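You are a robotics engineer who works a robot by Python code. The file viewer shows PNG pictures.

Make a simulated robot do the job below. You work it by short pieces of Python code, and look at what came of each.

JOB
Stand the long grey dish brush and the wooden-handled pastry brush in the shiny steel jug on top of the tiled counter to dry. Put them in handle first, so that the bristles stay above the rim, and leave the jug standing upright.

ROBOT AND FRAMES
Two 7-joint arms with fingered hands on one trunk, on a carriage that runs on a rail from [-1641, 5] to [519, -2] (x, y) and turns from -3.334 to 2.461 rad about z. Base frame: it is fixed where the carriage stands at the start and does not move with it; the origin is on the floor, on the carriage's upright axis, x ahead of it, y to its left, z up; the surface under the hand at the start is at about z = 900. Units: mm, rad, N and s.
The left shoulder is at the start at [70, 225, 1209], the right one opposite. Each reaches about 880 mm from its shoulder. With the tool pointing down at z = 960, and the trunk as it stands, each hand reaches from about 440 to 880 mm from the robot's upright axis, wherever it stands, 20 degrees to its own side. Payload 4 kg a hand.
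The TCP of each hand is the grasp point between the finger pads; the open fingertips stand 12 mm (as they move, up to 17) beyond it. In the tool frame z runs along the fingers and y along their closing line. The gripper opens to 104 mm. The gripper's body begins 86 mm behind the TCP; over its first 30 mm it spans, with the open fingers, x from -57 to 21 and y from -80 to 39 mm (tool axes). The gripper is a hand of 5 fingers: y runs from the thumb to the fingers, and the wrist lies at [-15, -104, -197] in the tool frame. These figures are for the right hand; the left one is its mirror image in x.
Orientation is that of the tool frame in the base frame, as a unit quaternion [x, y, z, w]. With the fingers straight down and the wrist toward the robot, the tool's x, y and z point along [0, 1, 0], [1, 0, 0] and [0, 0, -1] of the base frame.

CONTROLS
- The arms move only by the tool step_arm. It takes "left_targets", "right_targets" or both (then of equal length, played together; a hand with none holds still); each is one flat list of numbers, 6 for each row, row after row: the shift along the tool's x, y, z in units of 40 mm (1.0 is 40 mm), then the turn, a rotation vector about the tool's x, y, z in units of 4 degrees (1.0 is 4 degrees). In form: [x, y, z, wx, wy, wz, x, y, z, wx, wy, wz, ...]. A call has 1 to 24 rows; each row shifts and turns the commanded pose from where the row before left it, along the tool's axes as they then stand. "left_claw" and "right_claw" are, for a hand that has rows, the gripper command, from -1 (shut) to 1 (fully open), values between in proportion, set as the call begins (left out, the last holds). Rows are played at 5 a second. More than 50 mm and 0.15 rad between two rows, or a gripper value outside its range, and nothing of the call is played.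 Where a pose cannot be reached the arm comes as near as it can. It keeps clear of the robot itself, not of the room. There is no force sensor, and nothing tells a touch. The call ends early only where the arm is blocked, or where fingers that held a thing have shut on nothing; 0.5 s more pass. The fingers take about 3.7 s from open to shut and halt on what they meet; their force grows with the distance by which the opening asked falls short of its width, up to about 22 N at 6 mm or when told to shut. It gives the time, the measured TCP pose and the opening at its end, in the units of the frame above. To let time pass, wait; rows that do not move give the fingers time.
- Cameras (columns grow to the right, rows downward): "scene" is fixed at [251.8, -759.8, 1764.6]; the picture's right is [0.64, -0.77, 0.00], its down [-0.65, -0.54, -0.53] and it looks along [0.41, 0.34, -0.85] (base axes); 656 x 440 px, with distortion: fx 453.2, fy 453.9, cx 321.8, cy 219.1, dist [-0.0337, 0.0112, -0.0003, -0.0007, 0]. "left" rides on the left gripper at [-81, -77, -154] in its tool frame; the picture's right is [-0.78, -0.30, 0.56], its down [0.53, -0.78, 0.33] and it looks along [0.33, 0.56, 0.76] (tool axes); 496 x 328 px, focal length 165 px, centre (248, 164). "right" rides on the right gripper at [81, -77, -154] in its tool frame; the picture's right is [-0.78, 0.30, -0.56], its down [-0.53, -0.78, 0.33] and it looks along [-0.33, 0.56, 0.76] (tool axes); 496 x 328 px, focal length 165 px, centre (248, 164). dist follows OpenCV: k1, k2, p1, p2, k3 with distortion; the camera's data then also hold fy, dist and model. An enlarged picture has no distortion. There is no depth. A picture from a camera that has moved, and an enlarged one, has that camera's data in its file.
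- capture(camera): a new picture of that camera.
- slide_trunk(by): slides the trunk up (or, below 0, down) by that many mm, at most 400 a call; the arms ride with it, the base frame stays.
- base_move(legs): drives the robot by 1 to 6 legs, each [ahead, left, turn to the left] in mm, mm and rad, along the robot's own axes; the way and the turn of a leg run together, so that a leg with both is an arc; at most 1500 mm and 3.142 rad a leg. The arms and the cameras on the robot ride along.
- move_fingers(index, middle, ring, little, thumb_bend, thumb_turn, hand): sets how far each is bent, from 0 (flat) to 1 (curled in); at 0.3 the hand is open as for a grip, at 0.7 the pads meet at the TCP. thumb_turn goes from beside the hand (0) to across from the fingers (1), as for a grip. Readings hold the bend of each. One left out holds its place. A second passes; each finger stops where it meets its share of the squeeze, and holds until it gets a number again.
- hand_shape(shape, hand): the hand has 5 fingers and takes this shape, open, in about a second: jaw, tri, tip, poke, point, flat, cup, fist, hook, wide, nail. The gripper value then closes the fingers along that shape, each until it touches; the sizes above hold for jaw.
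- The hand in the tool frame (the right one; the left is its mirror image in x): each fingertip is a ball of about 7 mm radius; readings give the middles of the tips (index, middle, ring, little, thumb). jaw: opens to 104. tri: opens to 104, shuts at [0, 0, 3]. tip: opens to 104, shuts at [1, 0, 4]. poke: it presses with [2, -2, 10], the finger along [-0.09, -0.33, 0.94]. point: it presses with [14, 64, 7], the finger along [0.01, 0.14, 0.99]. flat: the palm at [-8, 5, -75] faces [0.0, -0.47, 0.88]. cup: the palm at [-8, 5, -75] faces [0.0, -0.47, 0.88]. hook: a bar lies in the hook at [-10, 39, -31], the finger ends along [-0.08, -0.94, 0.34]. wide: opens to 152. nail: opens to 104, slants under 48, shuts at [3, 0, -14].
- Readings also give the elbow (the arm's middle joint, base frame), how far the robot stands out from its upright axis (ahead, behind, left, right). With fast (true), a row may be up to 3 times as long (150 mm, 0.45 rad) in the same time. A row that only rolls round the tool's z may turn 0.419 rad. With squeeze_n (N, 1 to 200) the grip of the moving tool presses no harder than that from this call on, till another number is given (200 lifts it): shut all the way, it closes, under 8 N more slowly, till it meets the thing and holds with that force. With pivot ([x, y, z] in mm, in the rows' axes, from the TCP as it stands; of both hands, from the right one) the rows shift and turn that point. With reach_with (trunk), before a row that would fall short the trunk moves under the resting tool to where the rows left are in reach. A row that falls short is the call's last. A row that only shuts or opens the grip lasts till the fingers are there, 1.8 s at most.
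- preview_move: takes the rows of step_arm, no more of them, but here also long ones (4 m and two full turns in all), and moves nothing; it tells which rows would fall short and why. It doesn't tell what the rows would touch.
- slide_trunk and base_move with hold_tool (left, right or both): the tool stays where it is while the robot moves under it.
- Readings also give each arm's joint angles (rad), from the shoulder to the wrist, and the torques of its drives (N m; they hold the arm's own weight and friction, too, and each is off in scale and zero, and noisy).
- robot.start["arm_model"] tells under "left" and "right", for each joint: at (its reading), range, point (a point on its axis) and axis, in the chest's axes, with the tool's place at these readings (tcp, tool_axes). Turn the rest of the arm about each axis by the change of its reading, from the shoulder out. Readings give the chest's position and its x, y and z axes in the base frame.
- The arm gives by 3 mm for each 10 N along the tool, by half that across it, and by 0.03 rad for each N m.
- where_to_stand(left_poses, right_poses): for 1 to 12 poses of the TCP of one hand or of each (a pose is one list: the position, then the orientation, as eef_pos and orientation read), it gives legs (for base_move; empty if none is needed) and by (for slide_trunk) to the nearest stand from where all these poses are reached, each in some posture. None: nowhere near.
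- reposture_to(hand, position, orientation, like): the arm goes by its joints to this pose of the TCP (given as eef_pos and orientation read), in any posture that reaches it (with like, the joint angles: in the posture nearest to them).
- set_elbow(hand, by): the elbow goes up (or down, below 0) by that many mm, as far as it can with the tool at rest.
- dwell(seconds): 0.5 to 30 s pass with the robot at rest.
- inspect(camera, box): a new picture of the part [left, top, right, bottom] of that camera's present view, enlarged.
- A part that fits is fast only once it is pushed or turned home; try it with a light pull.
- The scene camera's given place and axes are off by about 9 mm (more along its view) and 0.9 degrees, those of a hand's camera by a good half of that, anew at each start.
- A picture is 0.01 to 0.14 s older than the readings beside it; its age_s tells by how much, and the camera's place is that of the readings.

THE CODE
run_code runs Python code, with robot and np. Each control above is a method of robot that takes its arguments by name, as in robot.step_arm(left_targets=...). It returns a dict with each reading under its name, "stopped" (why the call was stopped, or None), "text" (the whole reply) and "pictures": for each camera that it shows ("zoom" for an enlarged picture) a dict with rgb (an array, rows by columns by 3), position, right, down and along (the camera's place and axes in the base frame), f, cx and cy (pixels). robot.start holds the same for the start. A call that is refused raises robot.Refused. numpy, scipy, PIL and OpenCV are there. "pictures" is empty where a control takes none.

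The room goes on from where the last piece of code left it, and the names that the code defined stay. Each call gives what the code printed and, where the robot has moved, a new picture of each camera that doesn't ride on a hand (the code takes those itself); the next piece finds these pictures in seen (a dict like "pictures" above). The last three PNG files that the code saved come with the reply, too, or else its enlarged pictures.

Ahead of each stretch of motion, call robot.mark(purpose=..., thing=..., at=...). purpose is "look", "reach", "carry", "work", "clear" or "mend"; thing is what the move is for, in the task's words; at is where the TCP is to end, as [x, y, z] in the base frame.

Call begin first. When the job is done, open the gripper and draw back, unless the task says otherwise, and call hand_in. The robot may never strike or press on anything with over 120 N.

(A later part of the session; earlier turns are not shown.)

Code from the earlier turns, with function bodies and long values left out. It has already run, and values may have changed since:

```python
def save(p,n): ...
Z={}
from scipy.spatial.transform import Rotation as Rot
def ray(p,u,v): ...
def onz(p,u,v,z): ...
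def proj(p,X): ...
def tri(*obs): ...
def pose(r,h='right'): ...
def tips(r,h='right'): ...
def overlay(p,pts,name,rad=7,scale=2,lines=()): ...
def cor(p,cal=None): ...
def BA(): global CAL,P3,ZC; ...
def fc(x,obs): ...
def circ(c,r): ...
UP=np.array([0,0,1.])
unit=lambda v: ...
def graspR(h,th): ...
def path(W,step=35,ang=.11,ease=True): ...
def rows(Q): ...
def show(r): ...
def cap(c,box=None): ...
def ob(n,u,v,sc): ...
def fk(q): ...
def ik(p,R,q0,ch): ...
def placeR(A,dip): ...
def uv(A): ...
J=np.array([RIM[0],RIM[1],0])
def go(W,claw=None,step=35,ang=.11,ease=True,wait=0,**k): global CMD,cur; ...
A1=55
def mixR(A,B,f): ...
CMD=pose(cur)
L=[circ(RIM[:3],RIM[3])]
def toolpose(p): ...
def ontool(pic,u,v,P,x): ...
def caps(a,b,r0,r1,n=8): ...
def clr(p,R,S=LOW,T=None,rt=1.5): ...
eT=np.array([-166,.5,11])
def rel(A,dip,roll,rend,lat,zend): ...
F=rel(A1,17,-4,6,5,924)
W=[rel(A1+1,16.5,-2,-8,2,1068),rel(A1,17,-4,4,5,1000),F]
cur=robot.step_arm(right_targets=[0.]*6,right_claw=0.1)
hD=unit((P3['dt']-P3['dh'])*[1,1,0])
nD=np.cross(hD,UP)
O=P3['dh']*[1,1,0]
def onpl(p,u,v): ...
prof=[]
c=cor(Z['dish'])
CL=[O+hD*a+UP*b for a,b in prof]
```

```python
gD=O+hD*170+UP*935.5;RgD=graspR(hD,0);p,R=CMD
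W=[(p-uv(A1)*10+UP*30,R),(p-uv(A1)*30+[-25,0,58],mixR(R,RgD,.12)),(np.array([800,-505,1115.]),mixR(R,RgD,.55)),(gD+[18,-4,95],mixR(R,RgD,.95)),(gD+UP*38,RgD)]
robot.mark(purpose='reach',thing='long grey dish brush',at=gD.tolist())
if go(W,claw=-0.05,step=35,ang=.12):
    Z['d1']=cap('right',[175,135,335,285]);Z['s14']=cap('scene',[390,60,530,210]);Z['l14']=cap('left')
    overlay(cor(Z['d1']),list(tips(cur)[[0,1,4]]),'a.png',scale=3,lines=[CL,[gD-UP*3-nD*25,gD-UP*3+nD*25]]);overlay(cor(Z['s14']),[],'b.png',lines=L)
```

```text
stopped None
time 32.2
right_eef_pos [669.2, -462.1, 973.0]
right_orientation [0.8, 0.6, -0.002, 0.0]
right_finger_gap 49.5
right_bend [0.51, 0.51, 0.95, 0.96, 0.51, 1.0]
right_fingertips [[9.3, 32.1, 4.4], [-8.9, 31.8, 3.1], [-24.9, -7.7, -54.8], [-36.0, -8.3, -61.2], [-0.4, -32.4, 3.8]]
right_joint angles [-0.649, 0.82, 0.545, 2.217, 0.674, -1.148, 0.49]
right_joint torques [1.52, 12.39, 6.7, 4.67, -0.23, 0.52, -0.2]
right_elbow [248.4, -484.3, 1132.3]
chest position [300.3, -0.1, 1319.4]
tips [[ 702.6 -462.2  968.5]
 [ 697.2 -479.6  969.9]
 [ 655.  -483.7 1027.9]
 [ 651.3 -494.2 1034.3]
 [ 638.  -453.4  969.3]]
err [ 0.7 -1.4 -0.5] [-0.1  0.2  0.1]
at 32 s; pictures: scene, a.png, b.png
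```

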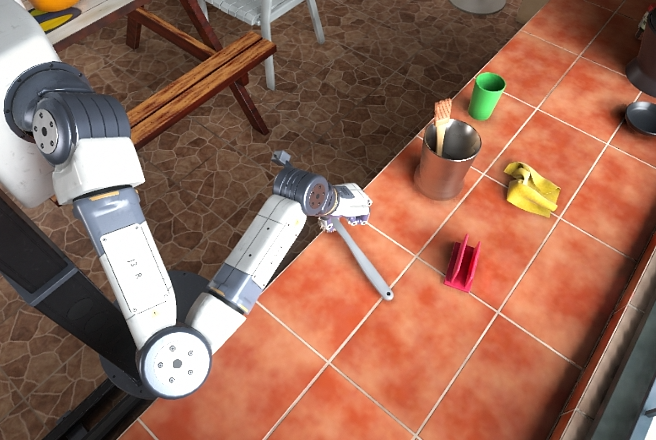

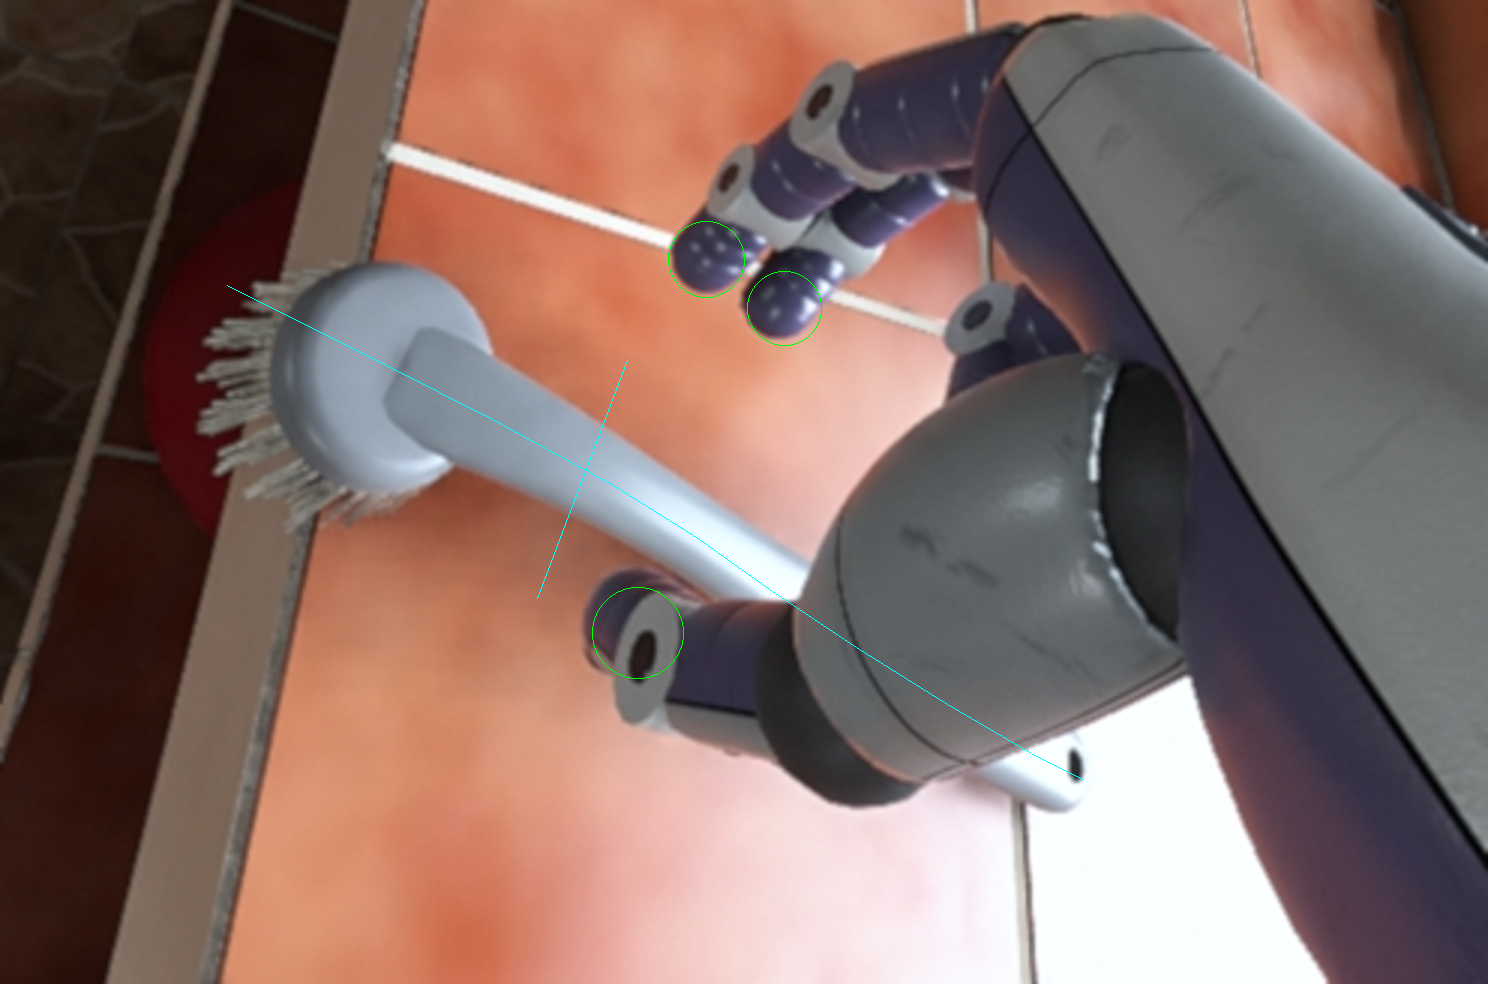

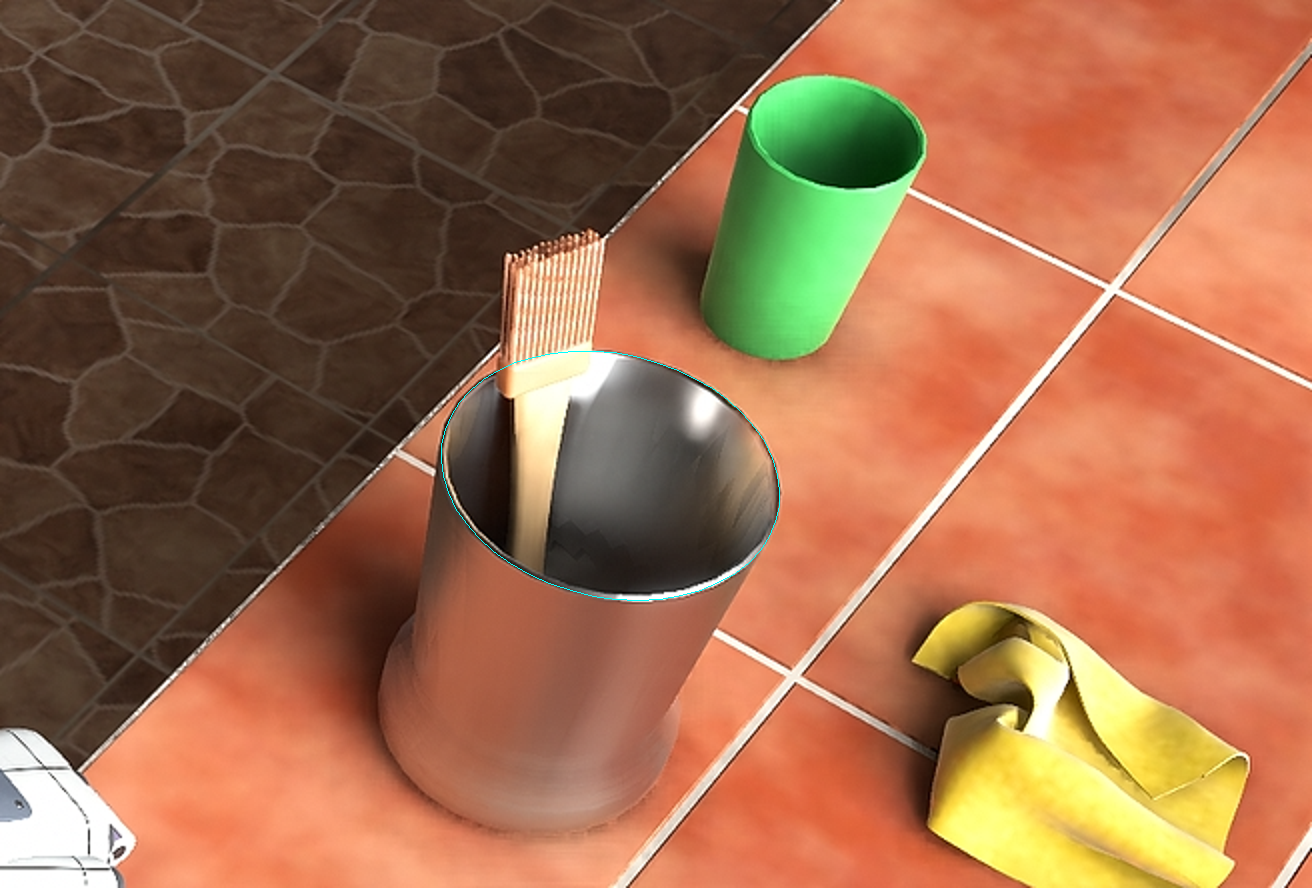

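```python
gD=O+hD*168+UP*935.5-nD*0.5
robot.mark(purpose='reach',thing='long grey dish brush',at=gD.tolist())
if go([(gD,RgD)],step=13,claw=-0.25):
    cur=robot.step_arm(right_targets=[0.]*6,right_claw=-1,squeeze_n=12);show(cur);print(tips(cur))
rd=cur
Z['d2']=cap('right',[175,135,335,285]);Z['s15']=cap('scene',[290,180,420,310])
overlay(cor(Z['d2']),[],'a.png',scale=3,lines=[CL]);overlay(cor(Z['s15']),list(tips(cur)[[0,1,4]]),'b.png',lines=[CL])
```

```text
stopped None
time 33.5
right_eef_pos [667.2, -465.2, 933.5]
right_orientation [0.8, 0.6, -0.001, -0.001]
right_finger_gap 39.6
right_bend [0.55, 0.55, 0.95, 0.96, 0.55, 1.0]
right_fingertips [[9.1, 26.1, 4.2], [-8.4, 27.1, 3.9], [-24.9, -7.7, -54.8], [-36.7, -7.7, -61.7], [0.0, -28.3, 3.7]]
right_joint angles [-0.644, 0.775, 0.468, 2.149, 0.609, -1.058, 0.464]
right_joint torques [0.91, 12.08, 6.28, 5.11, -0.46, 0.48, -0.21]
right_elbow [242.6, -470.6, 1121.2]
chest position [300.2, -0.1, 1319.4]
tips [[ 694.8 -463.8  929.2]
 [ 690.9 -480.9  929.5]
 [ 653.  -487.   988.3]
 [ 649.7 -498.3  995.2]
 [ 640.  -457.3  929.9]]
err [-0.3 -2.7 -2. ] [0.  0.2 0.1]
stopped None
time 35.9
right_eef_pos [667.4, -465.2, 933.4]
right_orientation [0.801, 0.599, -0.001, -0.001]
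right_finger_gap 11.3
right_bend [0.71, 0.72, 0.99, 1.0, 0.65, 1.0]
right_fingertips [[7.2, 6.2, 1.6], [-10.3, 4.4, 1.2], [-24.7, -6.5, -60.3], [-36.5, -8.0, -67.5], [0.7, -4.0, -1.0]]
right_joint angles [-0.642, 0.775, 0.468, 2.149, 0.609, -1.059, 0.464]
right_joint torques [1.32, 12.03, 6.43, 5.96, -0.32, 0.66, -0.19]
right_elbow [242.6, -470.6, 1121.2]
chest position [300.3, -0.2, 1319.4]
[[ 675.4 -460.   931.8]
 [ 668.7 -476.3  932.2]
 [ 654.4 -487.1  993.7]
 [ 649.6 -498.  1000.9]
 [ 663.8 -463.4  934.4]]
at 36 s; pictures: scene, a.png, b.png
```

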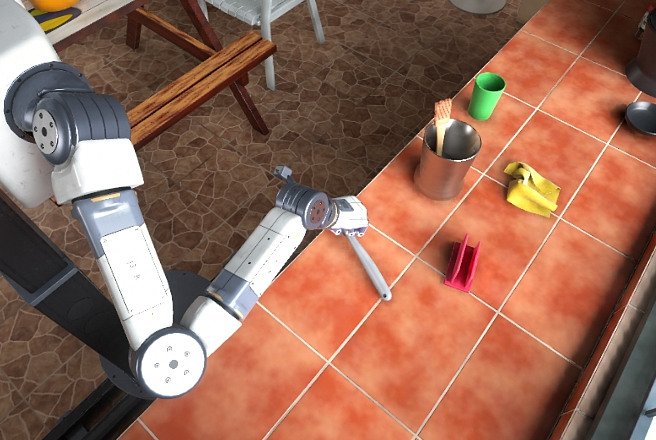

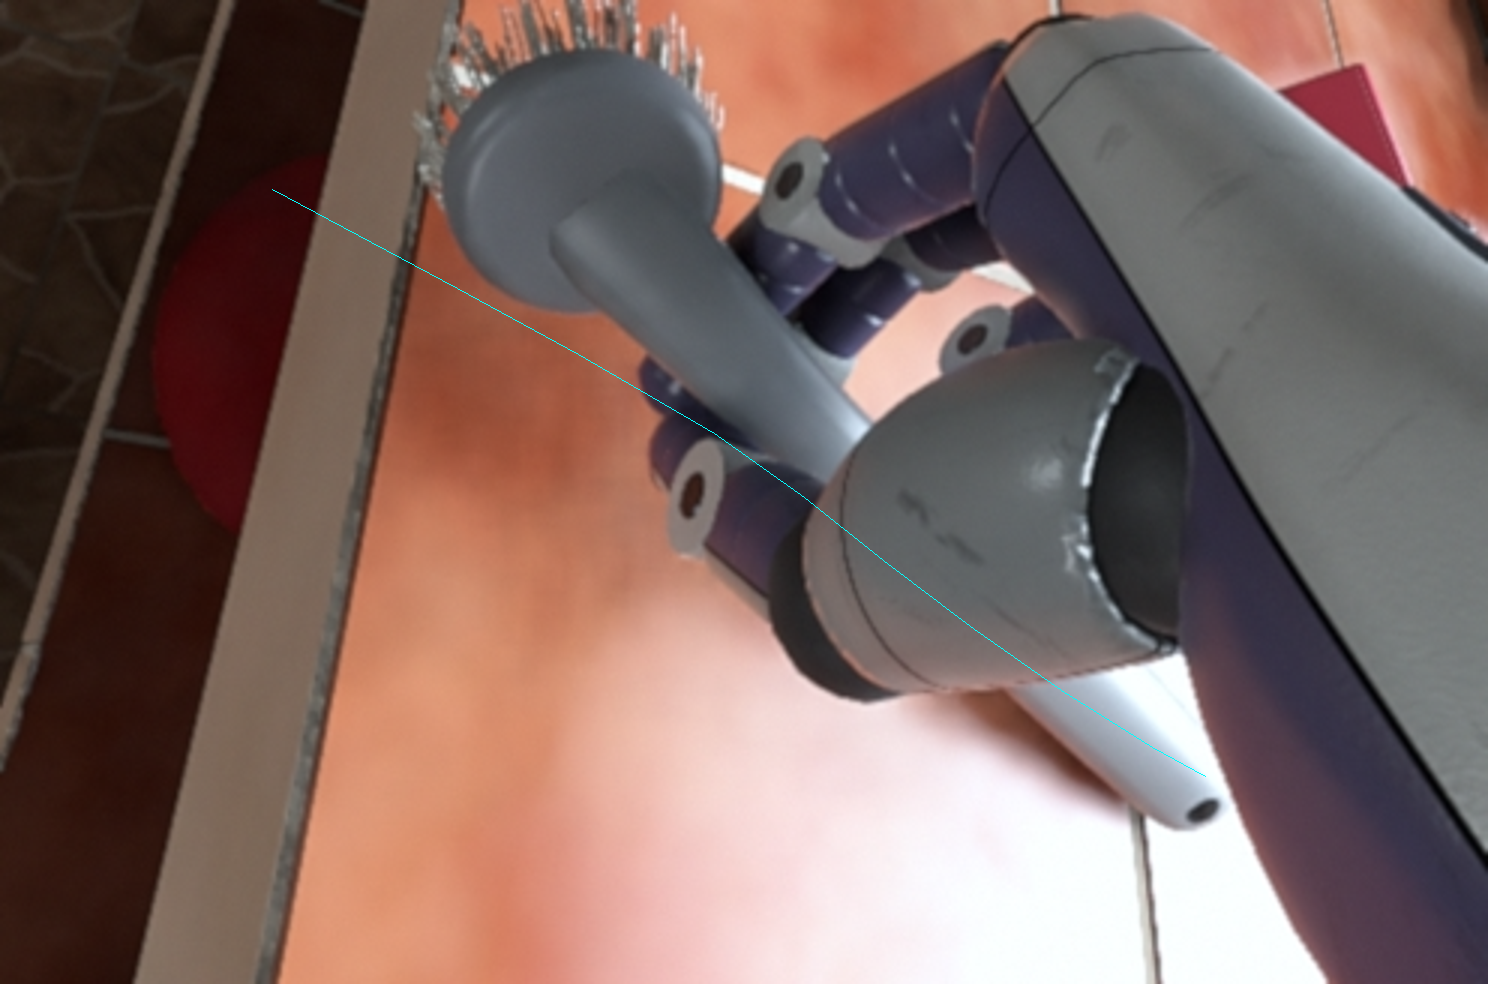

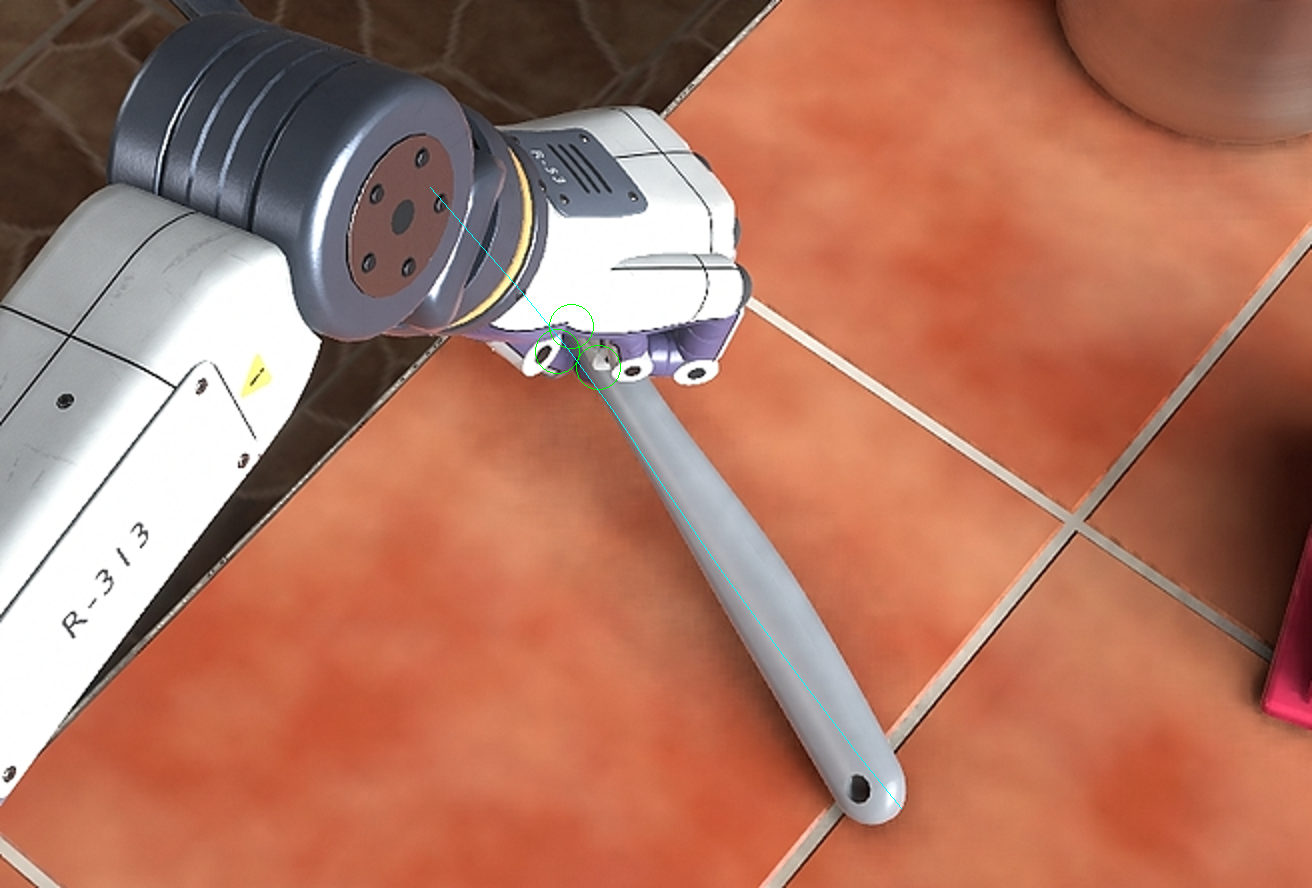

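```python
Pd=toolpose(Z['d2'])
for n,u,v,x in[('dtL',552,238,45),('dtR',645,170,45),('neckL',690,385,15),('neckR',775,305,15),('neckL',745,435,3),('neckR',815,360,3),('neckR',860,410,-10),('hole',1202,810,-165),('idxPIP',790,180,17),('thIP',692,493,9)]:print(n,ontool(Z['d2'],u/3,v/3,Pd,x))
Z['d3']=cap('right',[220,165,290,225]);overlay(cor(Z['d3']),[Pd[0]+Pd[1]@t for t in np.array(cur['right_fingertips'])[[0,1,4]]],'a.png',scale=3)
Z['s16']=cap('scene',[320,205,380,250]);overlay(cor(Z['s16']),[],'b.png')
overlay(cor(cap('left')),[],'c.png')
```

```text
dtL [ 45.    1.9 -25.1]
dtR [ 45.    3.6 -48.1]
neckL [ 15.   -3.8 -20.3]
neckR [ 15.    5.2 -36.8]
neckL [  3.   -5.8 -19.5]
neckR [  3.    4.1 -32.2]
neckR [-10.    3.5 -28.4]
hole [-165.    -8.8   17.6]
idxPIP [ 17.   27.9 -33.8]
thIP [  9. -18. -20.]
at 36 s; pictures: a.png, b.png, c.png
```

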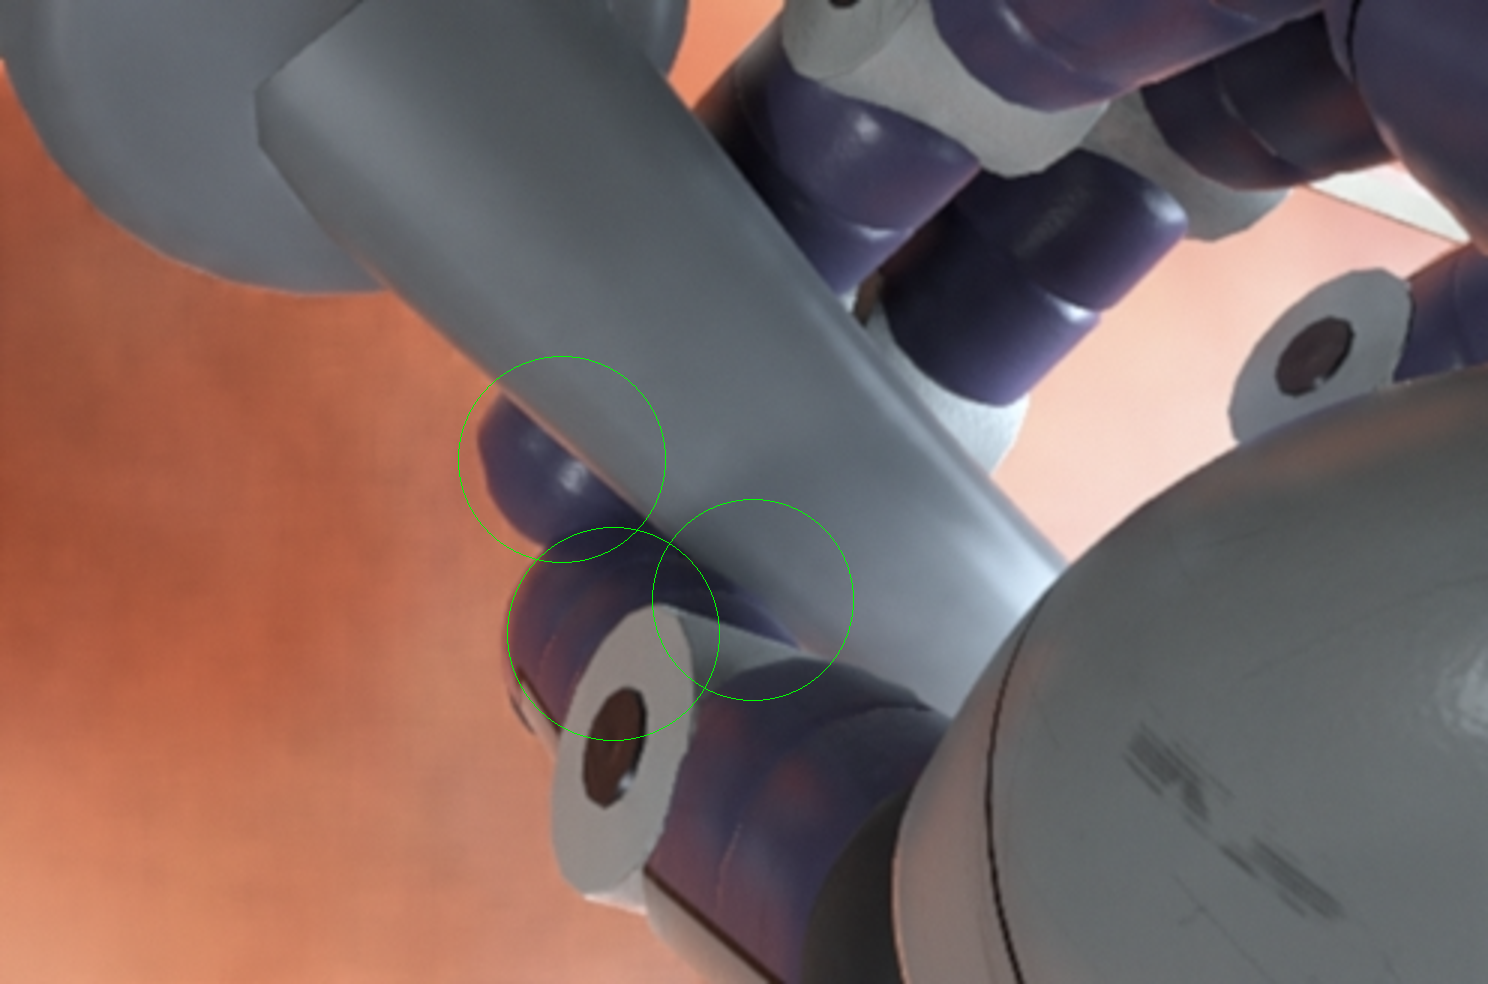

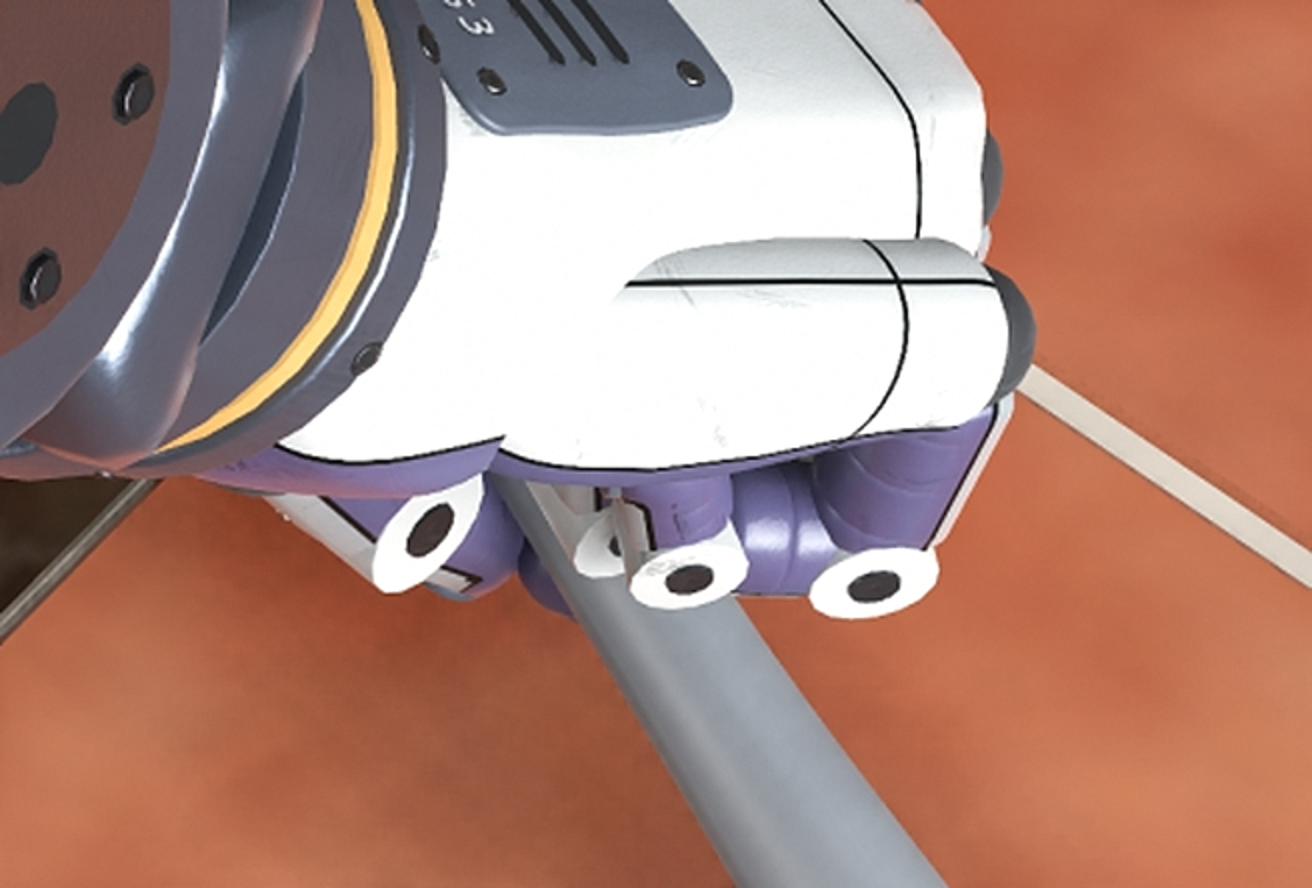

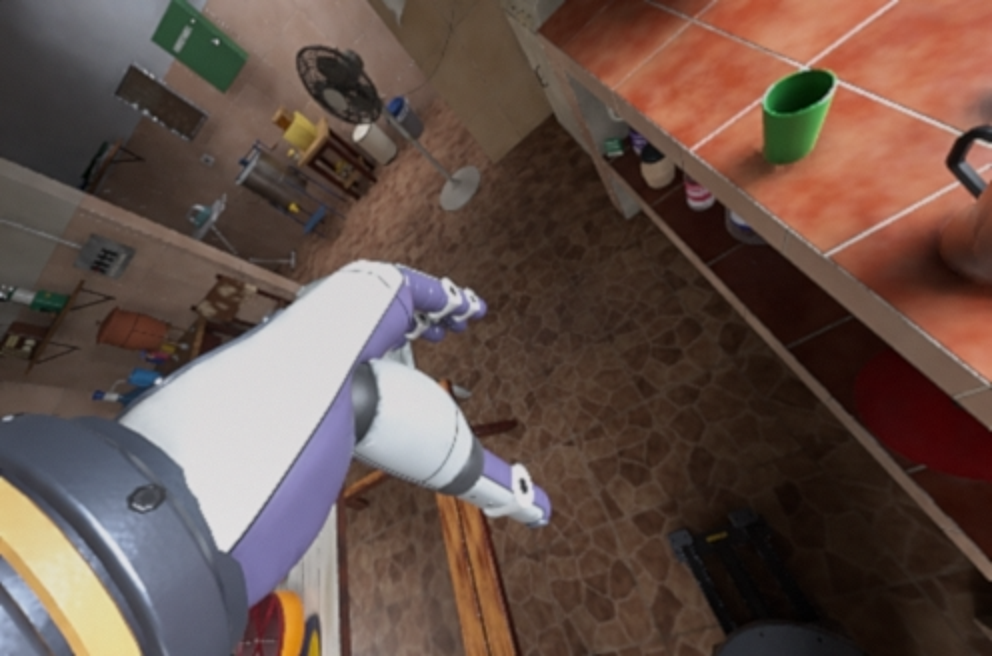

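```python
t=CMD[0]-hD*25+UP*2
robot.mark(purpose='mend',thing='long grey dish brush',at=t.tolist())
go([(t,RgD)],step=9)
Z['d4']=cap('right',[175,125,335,285]);overlay(cor(Z['d4']),[],'c.png',scale=2)
cur=robot.step_arm(right_targets=[0.]*6,right_claw=17/52-1);show(cur);print(tips(cur))
Z['d5']=cap('right',[175,125,335,285]);Z['s17']=cap('scene',[300,190,430,320])
overlay(cor(Z['d5']),[],'a.png',scale=3);overlay(cor(Z['s17']),list(tips(cur)[[0,1,4]]),'b.png')
```

```text
stopped None
time 37.2
right_eef_pos [661.1, -487.4, 935.5]
right_orientation [0.8, 0.6, 0.0, 0.0]
right_finger_gap 2.3
right_bend [0.71, 0.72, 1.0, 1.0, 0.68, 1.0]
right_fingertips [[8.5, 4.8, 3.1], [-9.4, 2.6, 2.4], [-24.4, -3.7, -64.7], [-35.9, -5.4, -69.7], [0.7, -4.0, 0.9]]
right_joint angles [-0.689, 0.787, 0.541, 2.11, 0.684, -1.021, 0.403]
right_joint torques [0.67, 12.39, 7.15, 5.92, -0.4, 0.59, -0.15]
right_elbow [237.4, -473.9, 1128.4]
chest position [300.4, -0.2, 1319.4]
tips [[ 668.1 -480.6  932.4]
 [ 661.  -497.2  933.1]
 [ 650.7 -509.8 1000.2]
 [ 645.9 -520.4 1005.2]
 [ 657.5 -485.6  934.6]]
err [ 0.6 -0.9 -2. ] [0.  0.  0.1]
stopped None
time 38.6
right_eef_pos [661.1, -487.1, 935.9]
right_orientation [0.8, 0.6, 0.0, 0.0]
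right_finger_gap 19.1
right_bend [0.64, 0.62, 0.96, 0.97, 0.64, 1.0]
right_fingertips [[7.4, 16.3, 3.3], [-9.3, 17.5, 3.4], [-25.0, -7.2, -57.0], [-35.8, -8.6, -62.6], [-0.4, -16.0, 3.3]]
right_joint angles [-0.689, 0.787, 0.541, 2.112, 0.684, -1.021, 0.403]
right_joint torques [0.9, 12.01, 6.99, 5.3, -0.28, 0.59, -0.24]
right_elbow [237.4, -473.9, 1128.4]
chest position [300.2, 0.0, 1319.4]
[[ 678.8 -484.6  932.6]
 [ 675.3 -500.9  932.5]
 [ 647.2 -509.1  992.9]
 [ 642.8 -519.1  998.5]
 [ 645.6 -483.   932.6]]
at 39 s; pictures: scene, c.png, a.png, b.png
```

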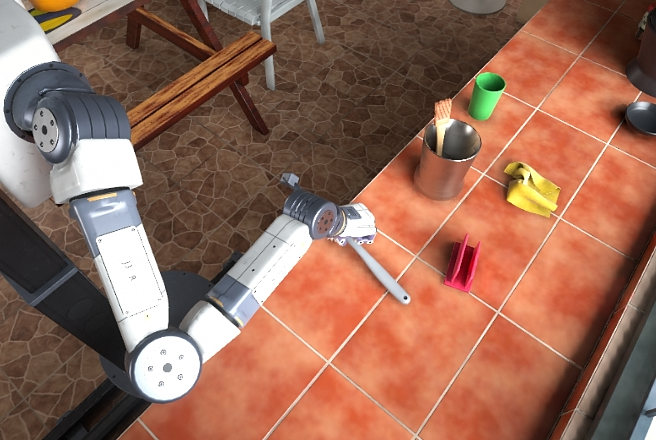

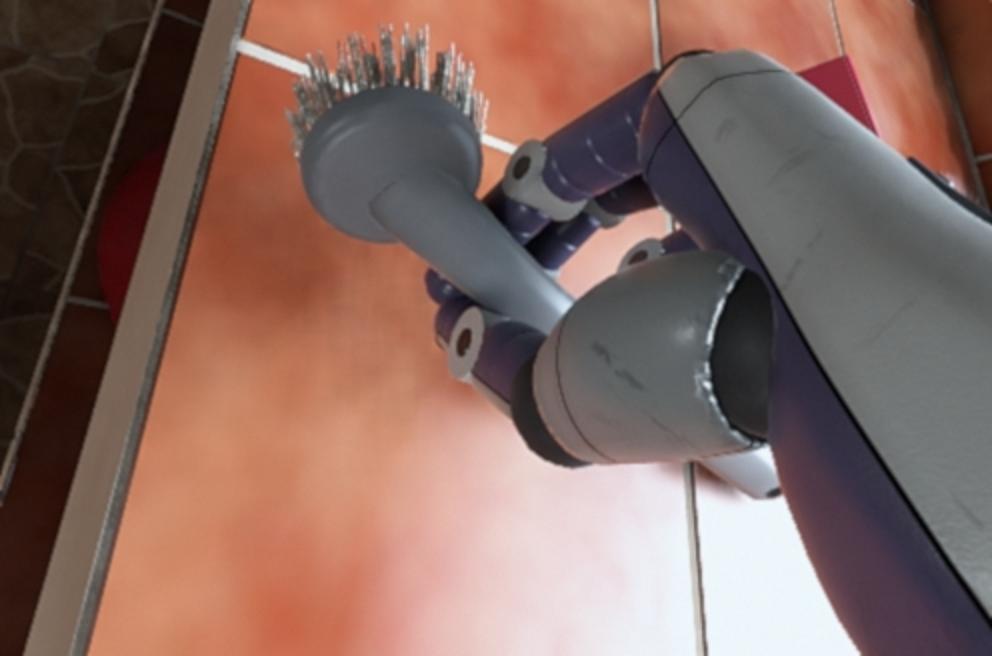

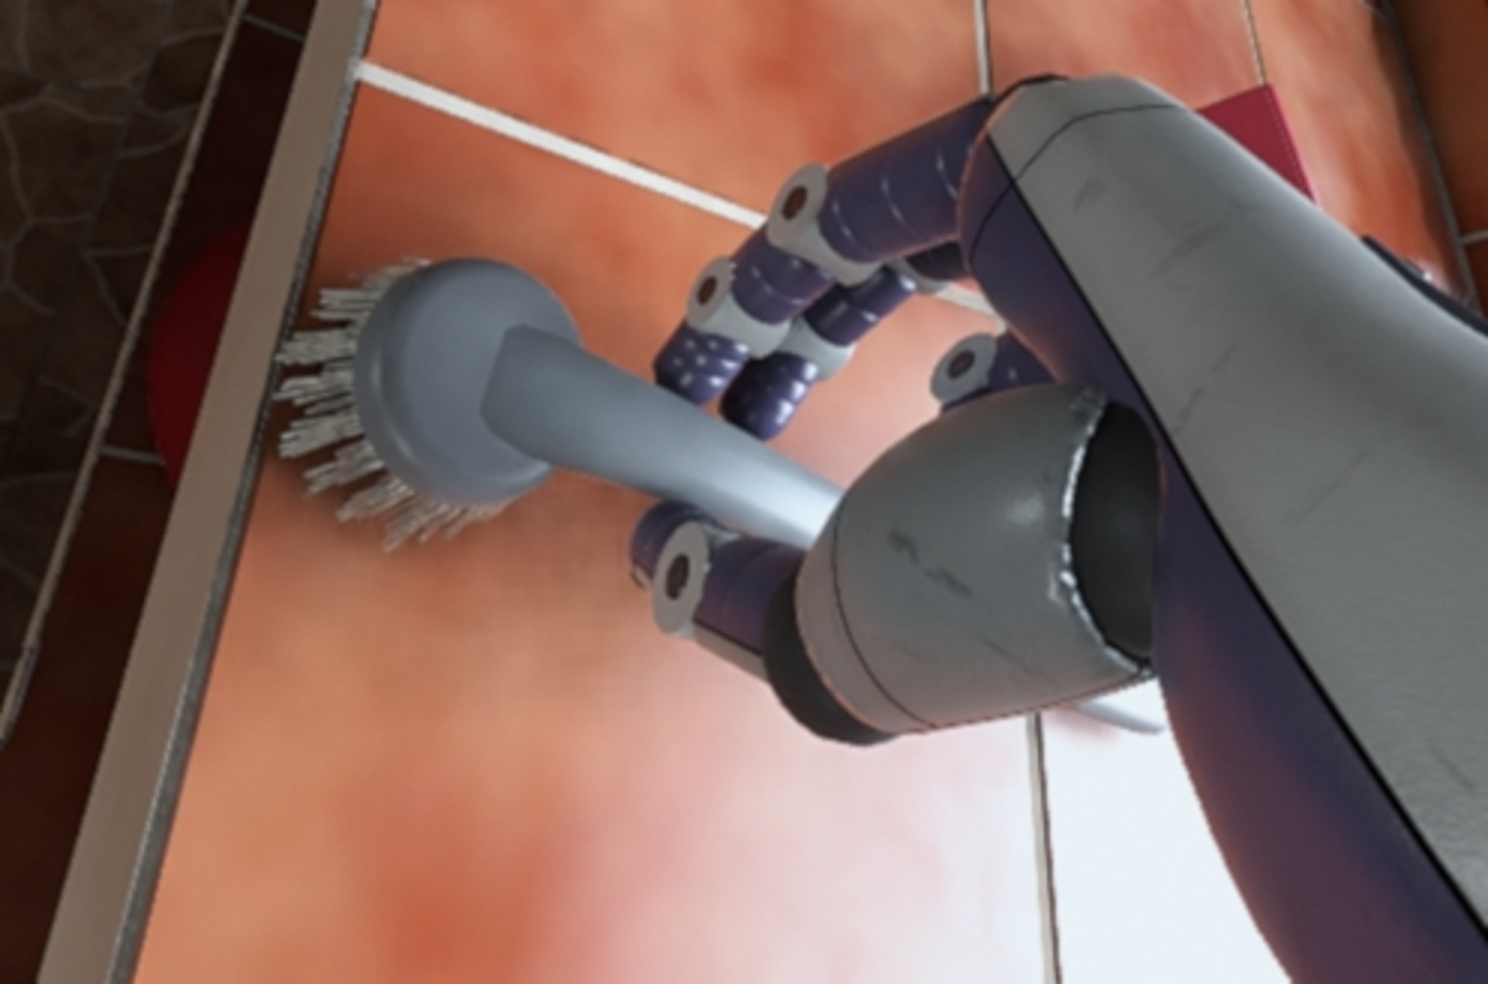

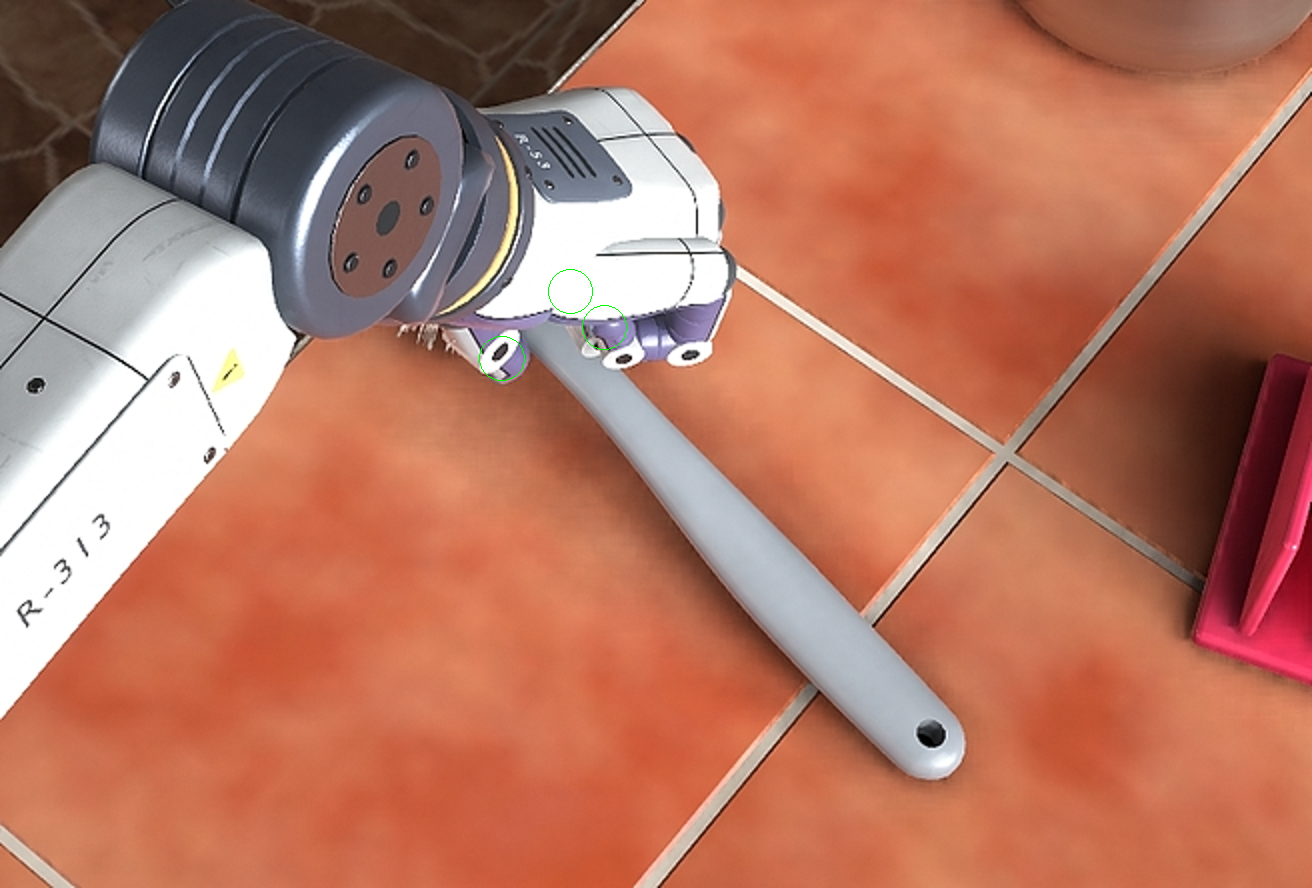

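```python
dh=onz(cor(Z['s17']),930/2-.5,734/2-.5,913.2)
dt0=onz(cor(Z['d1']),403/3,365/3,935.5);dt=onz(cor(Z['d5']),498/3,368/3,935.5);print(dh,dt0,P3['dt'],dt,np.linalg.norm(dt-dh),np.linalg.norm(dt0-P3['dh']))
hD=unit((dt-dh)*[1,1,0]);nD=np.cross(hD,UP);O=dh*[1,1,0];print(hD*100)
CL=[O+hD*a+UP*b for a,b in prof]
p,R=pose(cur);print('tcp s,n',(p-O)@hD,(p-O)@nD,[((t-O)@nD).round(1) for t in tips(cur)[[0,1,4]]])
NK=O+hD*161+UP*932.8
Rg2=graspR(hD,-3)@Rot.from_rotvec([np.radians(50),0,0]).as_matrix();g2=NK-Rg2@[0,0,3.0];print(Rg2*100,g2)
print(robot.preview_move(right_targets=rows(path([CMD,(g2,Rg2)])))['text'])
overlay(cor(Z['d5']),[NK],'a.png',scale=3,lines=[CL]);overlay(cor(Z['s17']),[NK],'b.png',lines=[CL])
```

```text
[ 635.9 -655.4  913.2] [ 680.2 -420.5  935.5] [ 680.5 -419.8  934.2] [ 668.1 -446.1  935.5] 212.97462955690997 213.06670388046345
[15.2 98.8  0. ]
tcp s,n 170.19975608421962 -0.6903167813019546 [np.float64(16.4), np.float64(15.4), np.float64(-16.6)]
[[ 15.2  64.1 -75.2]
 [ 98.7  -5.8  15. ]
 [  5.2 -76.5 -64.2]] [ 662.6 -496.7  934.7]
every row is in reach
right fingertips at the last pose, as now bent (base frame): [[672.0, -491.0, 921.0], [670.0, -507.0, 918.0], [698.0, -531.0, 975.0], [700.0, -543.0, 979.0], [651.0, -497.0, 944.0]]
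at 39 s; pictures: scene, a.png, b.png
```

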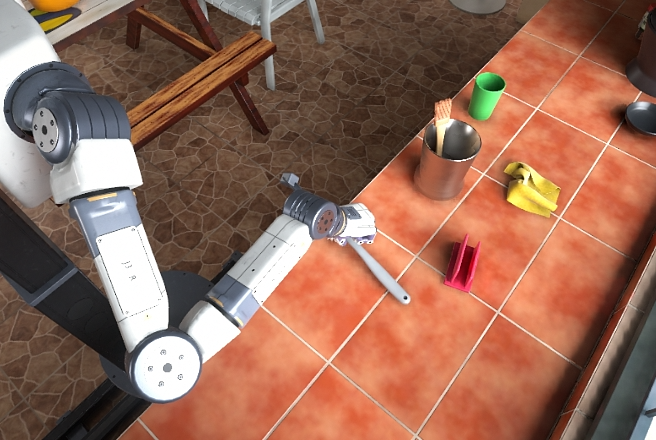

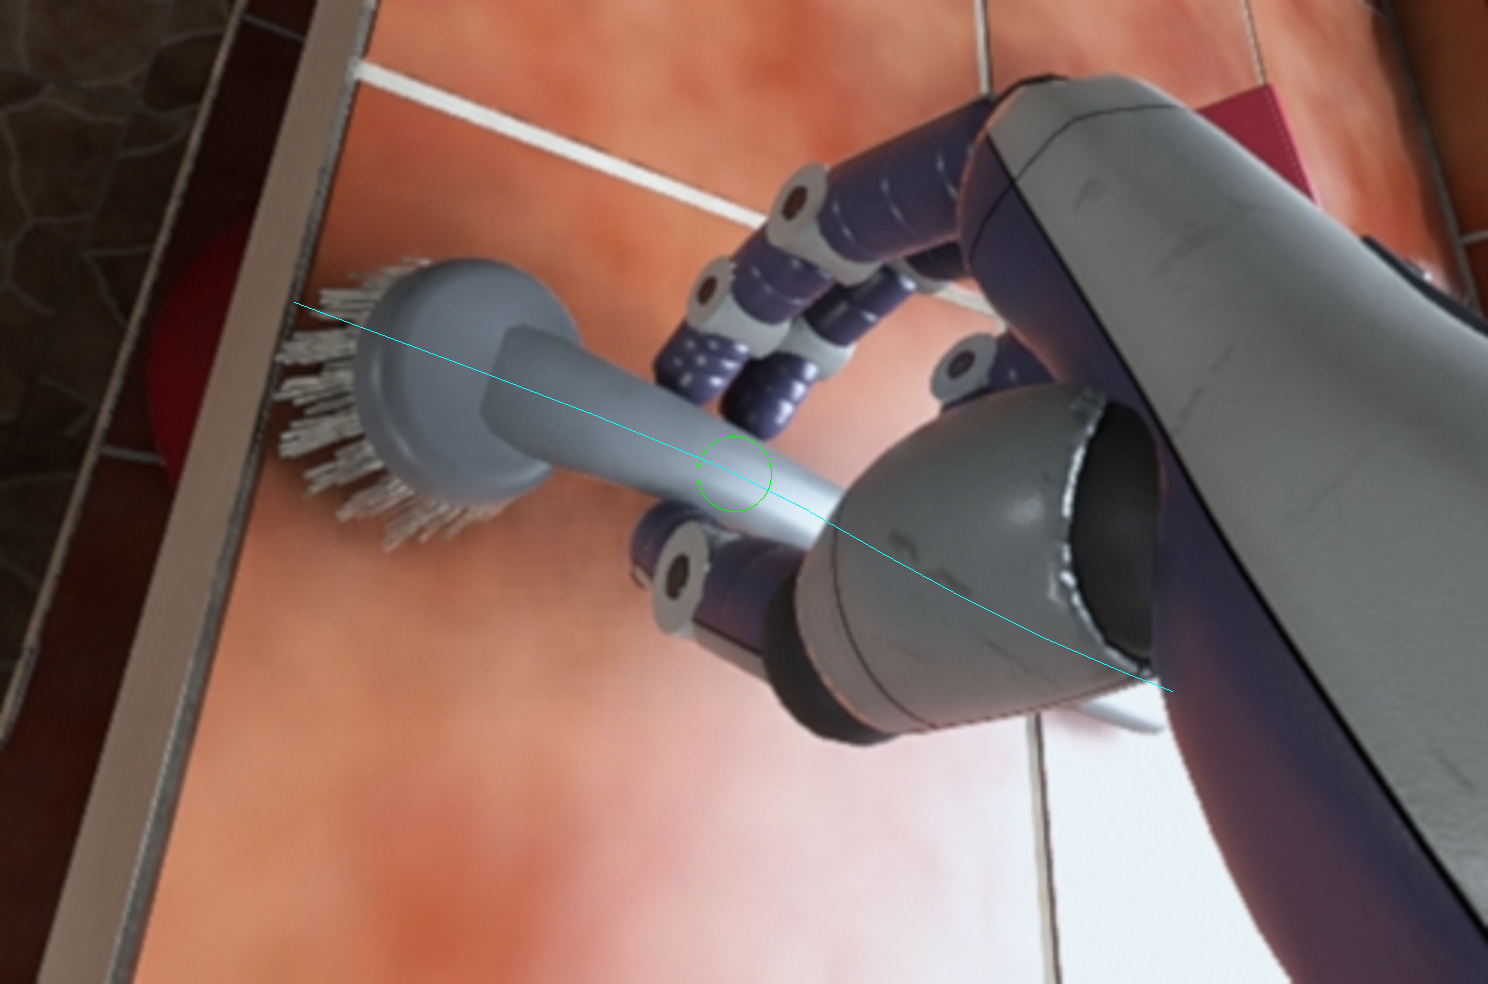

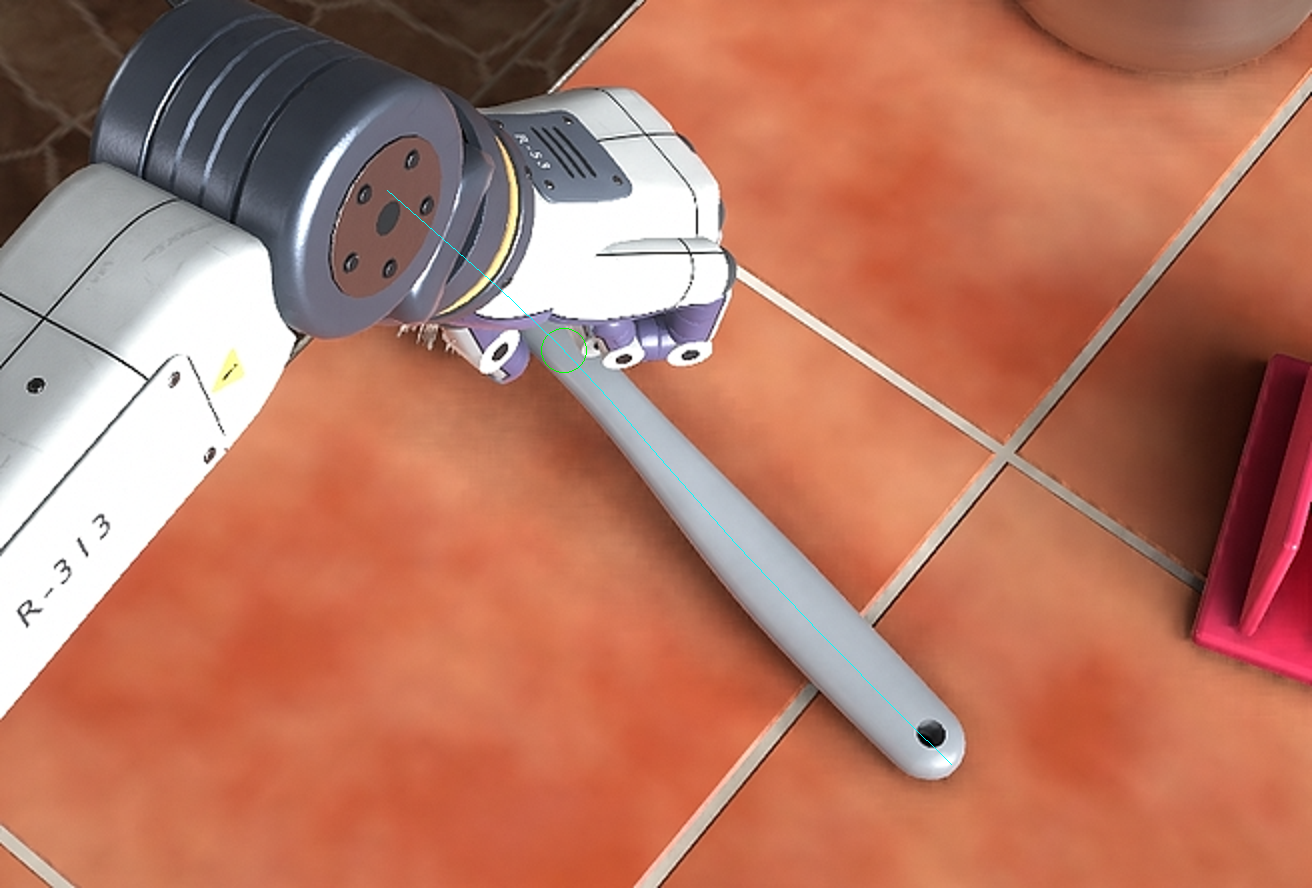

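```python
ERR=np.array([.4,-1.2,-1.7])
robot.mark(purpose='mend',thing='long grey dish brush',at=g2.tolist())
go([(g2-ERR,Rg2)],claw=25/52-1,ang=.12)
Z['d6']=cap('right',[175,125,335,285]);Z['s18']=cap('scene',[300,190,430,320])
overlay(cor(Z['d6']),[NK]+list(tips(cur)[[0,1,4]]),'a.png',scale=3,lines=[CL]);overlay(cor(Z['s18']),list(tips(cur)[[0,1,4]]),'b.png',lines=[CL])
p,R=pose(cur);print(R.T@(NK-p))
```

```text
stopped None
time 40.9
right_eef_pos [661.3, -496.9, 937.2]
right_orientation [0.68, 0.597, -0.258, -0.337]
right_finger_gap 25.0
right_bend [0.6, 0.6, 0.95, 0.96, 0.6, 1.0]
right_fingertips [[8.7, 18.9, 4.0], [-7.8, 20.0, 3.9], [-25.0, -7.0, -55.9], [-37.1, -7.8, -61.7], [-0.5, -20.2, 2.8]]
right_joint angles [0.209, 1.107, -0.255, 1.478, 1.213, -1.728, 0.183]
right_joint torques [7.43, 18.47, 7.55, 3.17, 0.14, -0.05, -0.19]
right_elbow [423.8, -526.8, 1169.0]
chest position [300.3, -0.1, 1319.4]
tips [[ 671.7 -488.8  920.6]
 [ 669.9 -505.2  919. ]
 [ 695.2 -529.6  977. ]
 [ 697.2 -542.3  980.7]
 [ 646.2 -495.8  950.9]]
err [-0.9 -1.4  0.8] [-0.   0.2 -0.1]
[0.2 2.8 3.6]
at 41 s; pictures: scene, a.png, b.png
```

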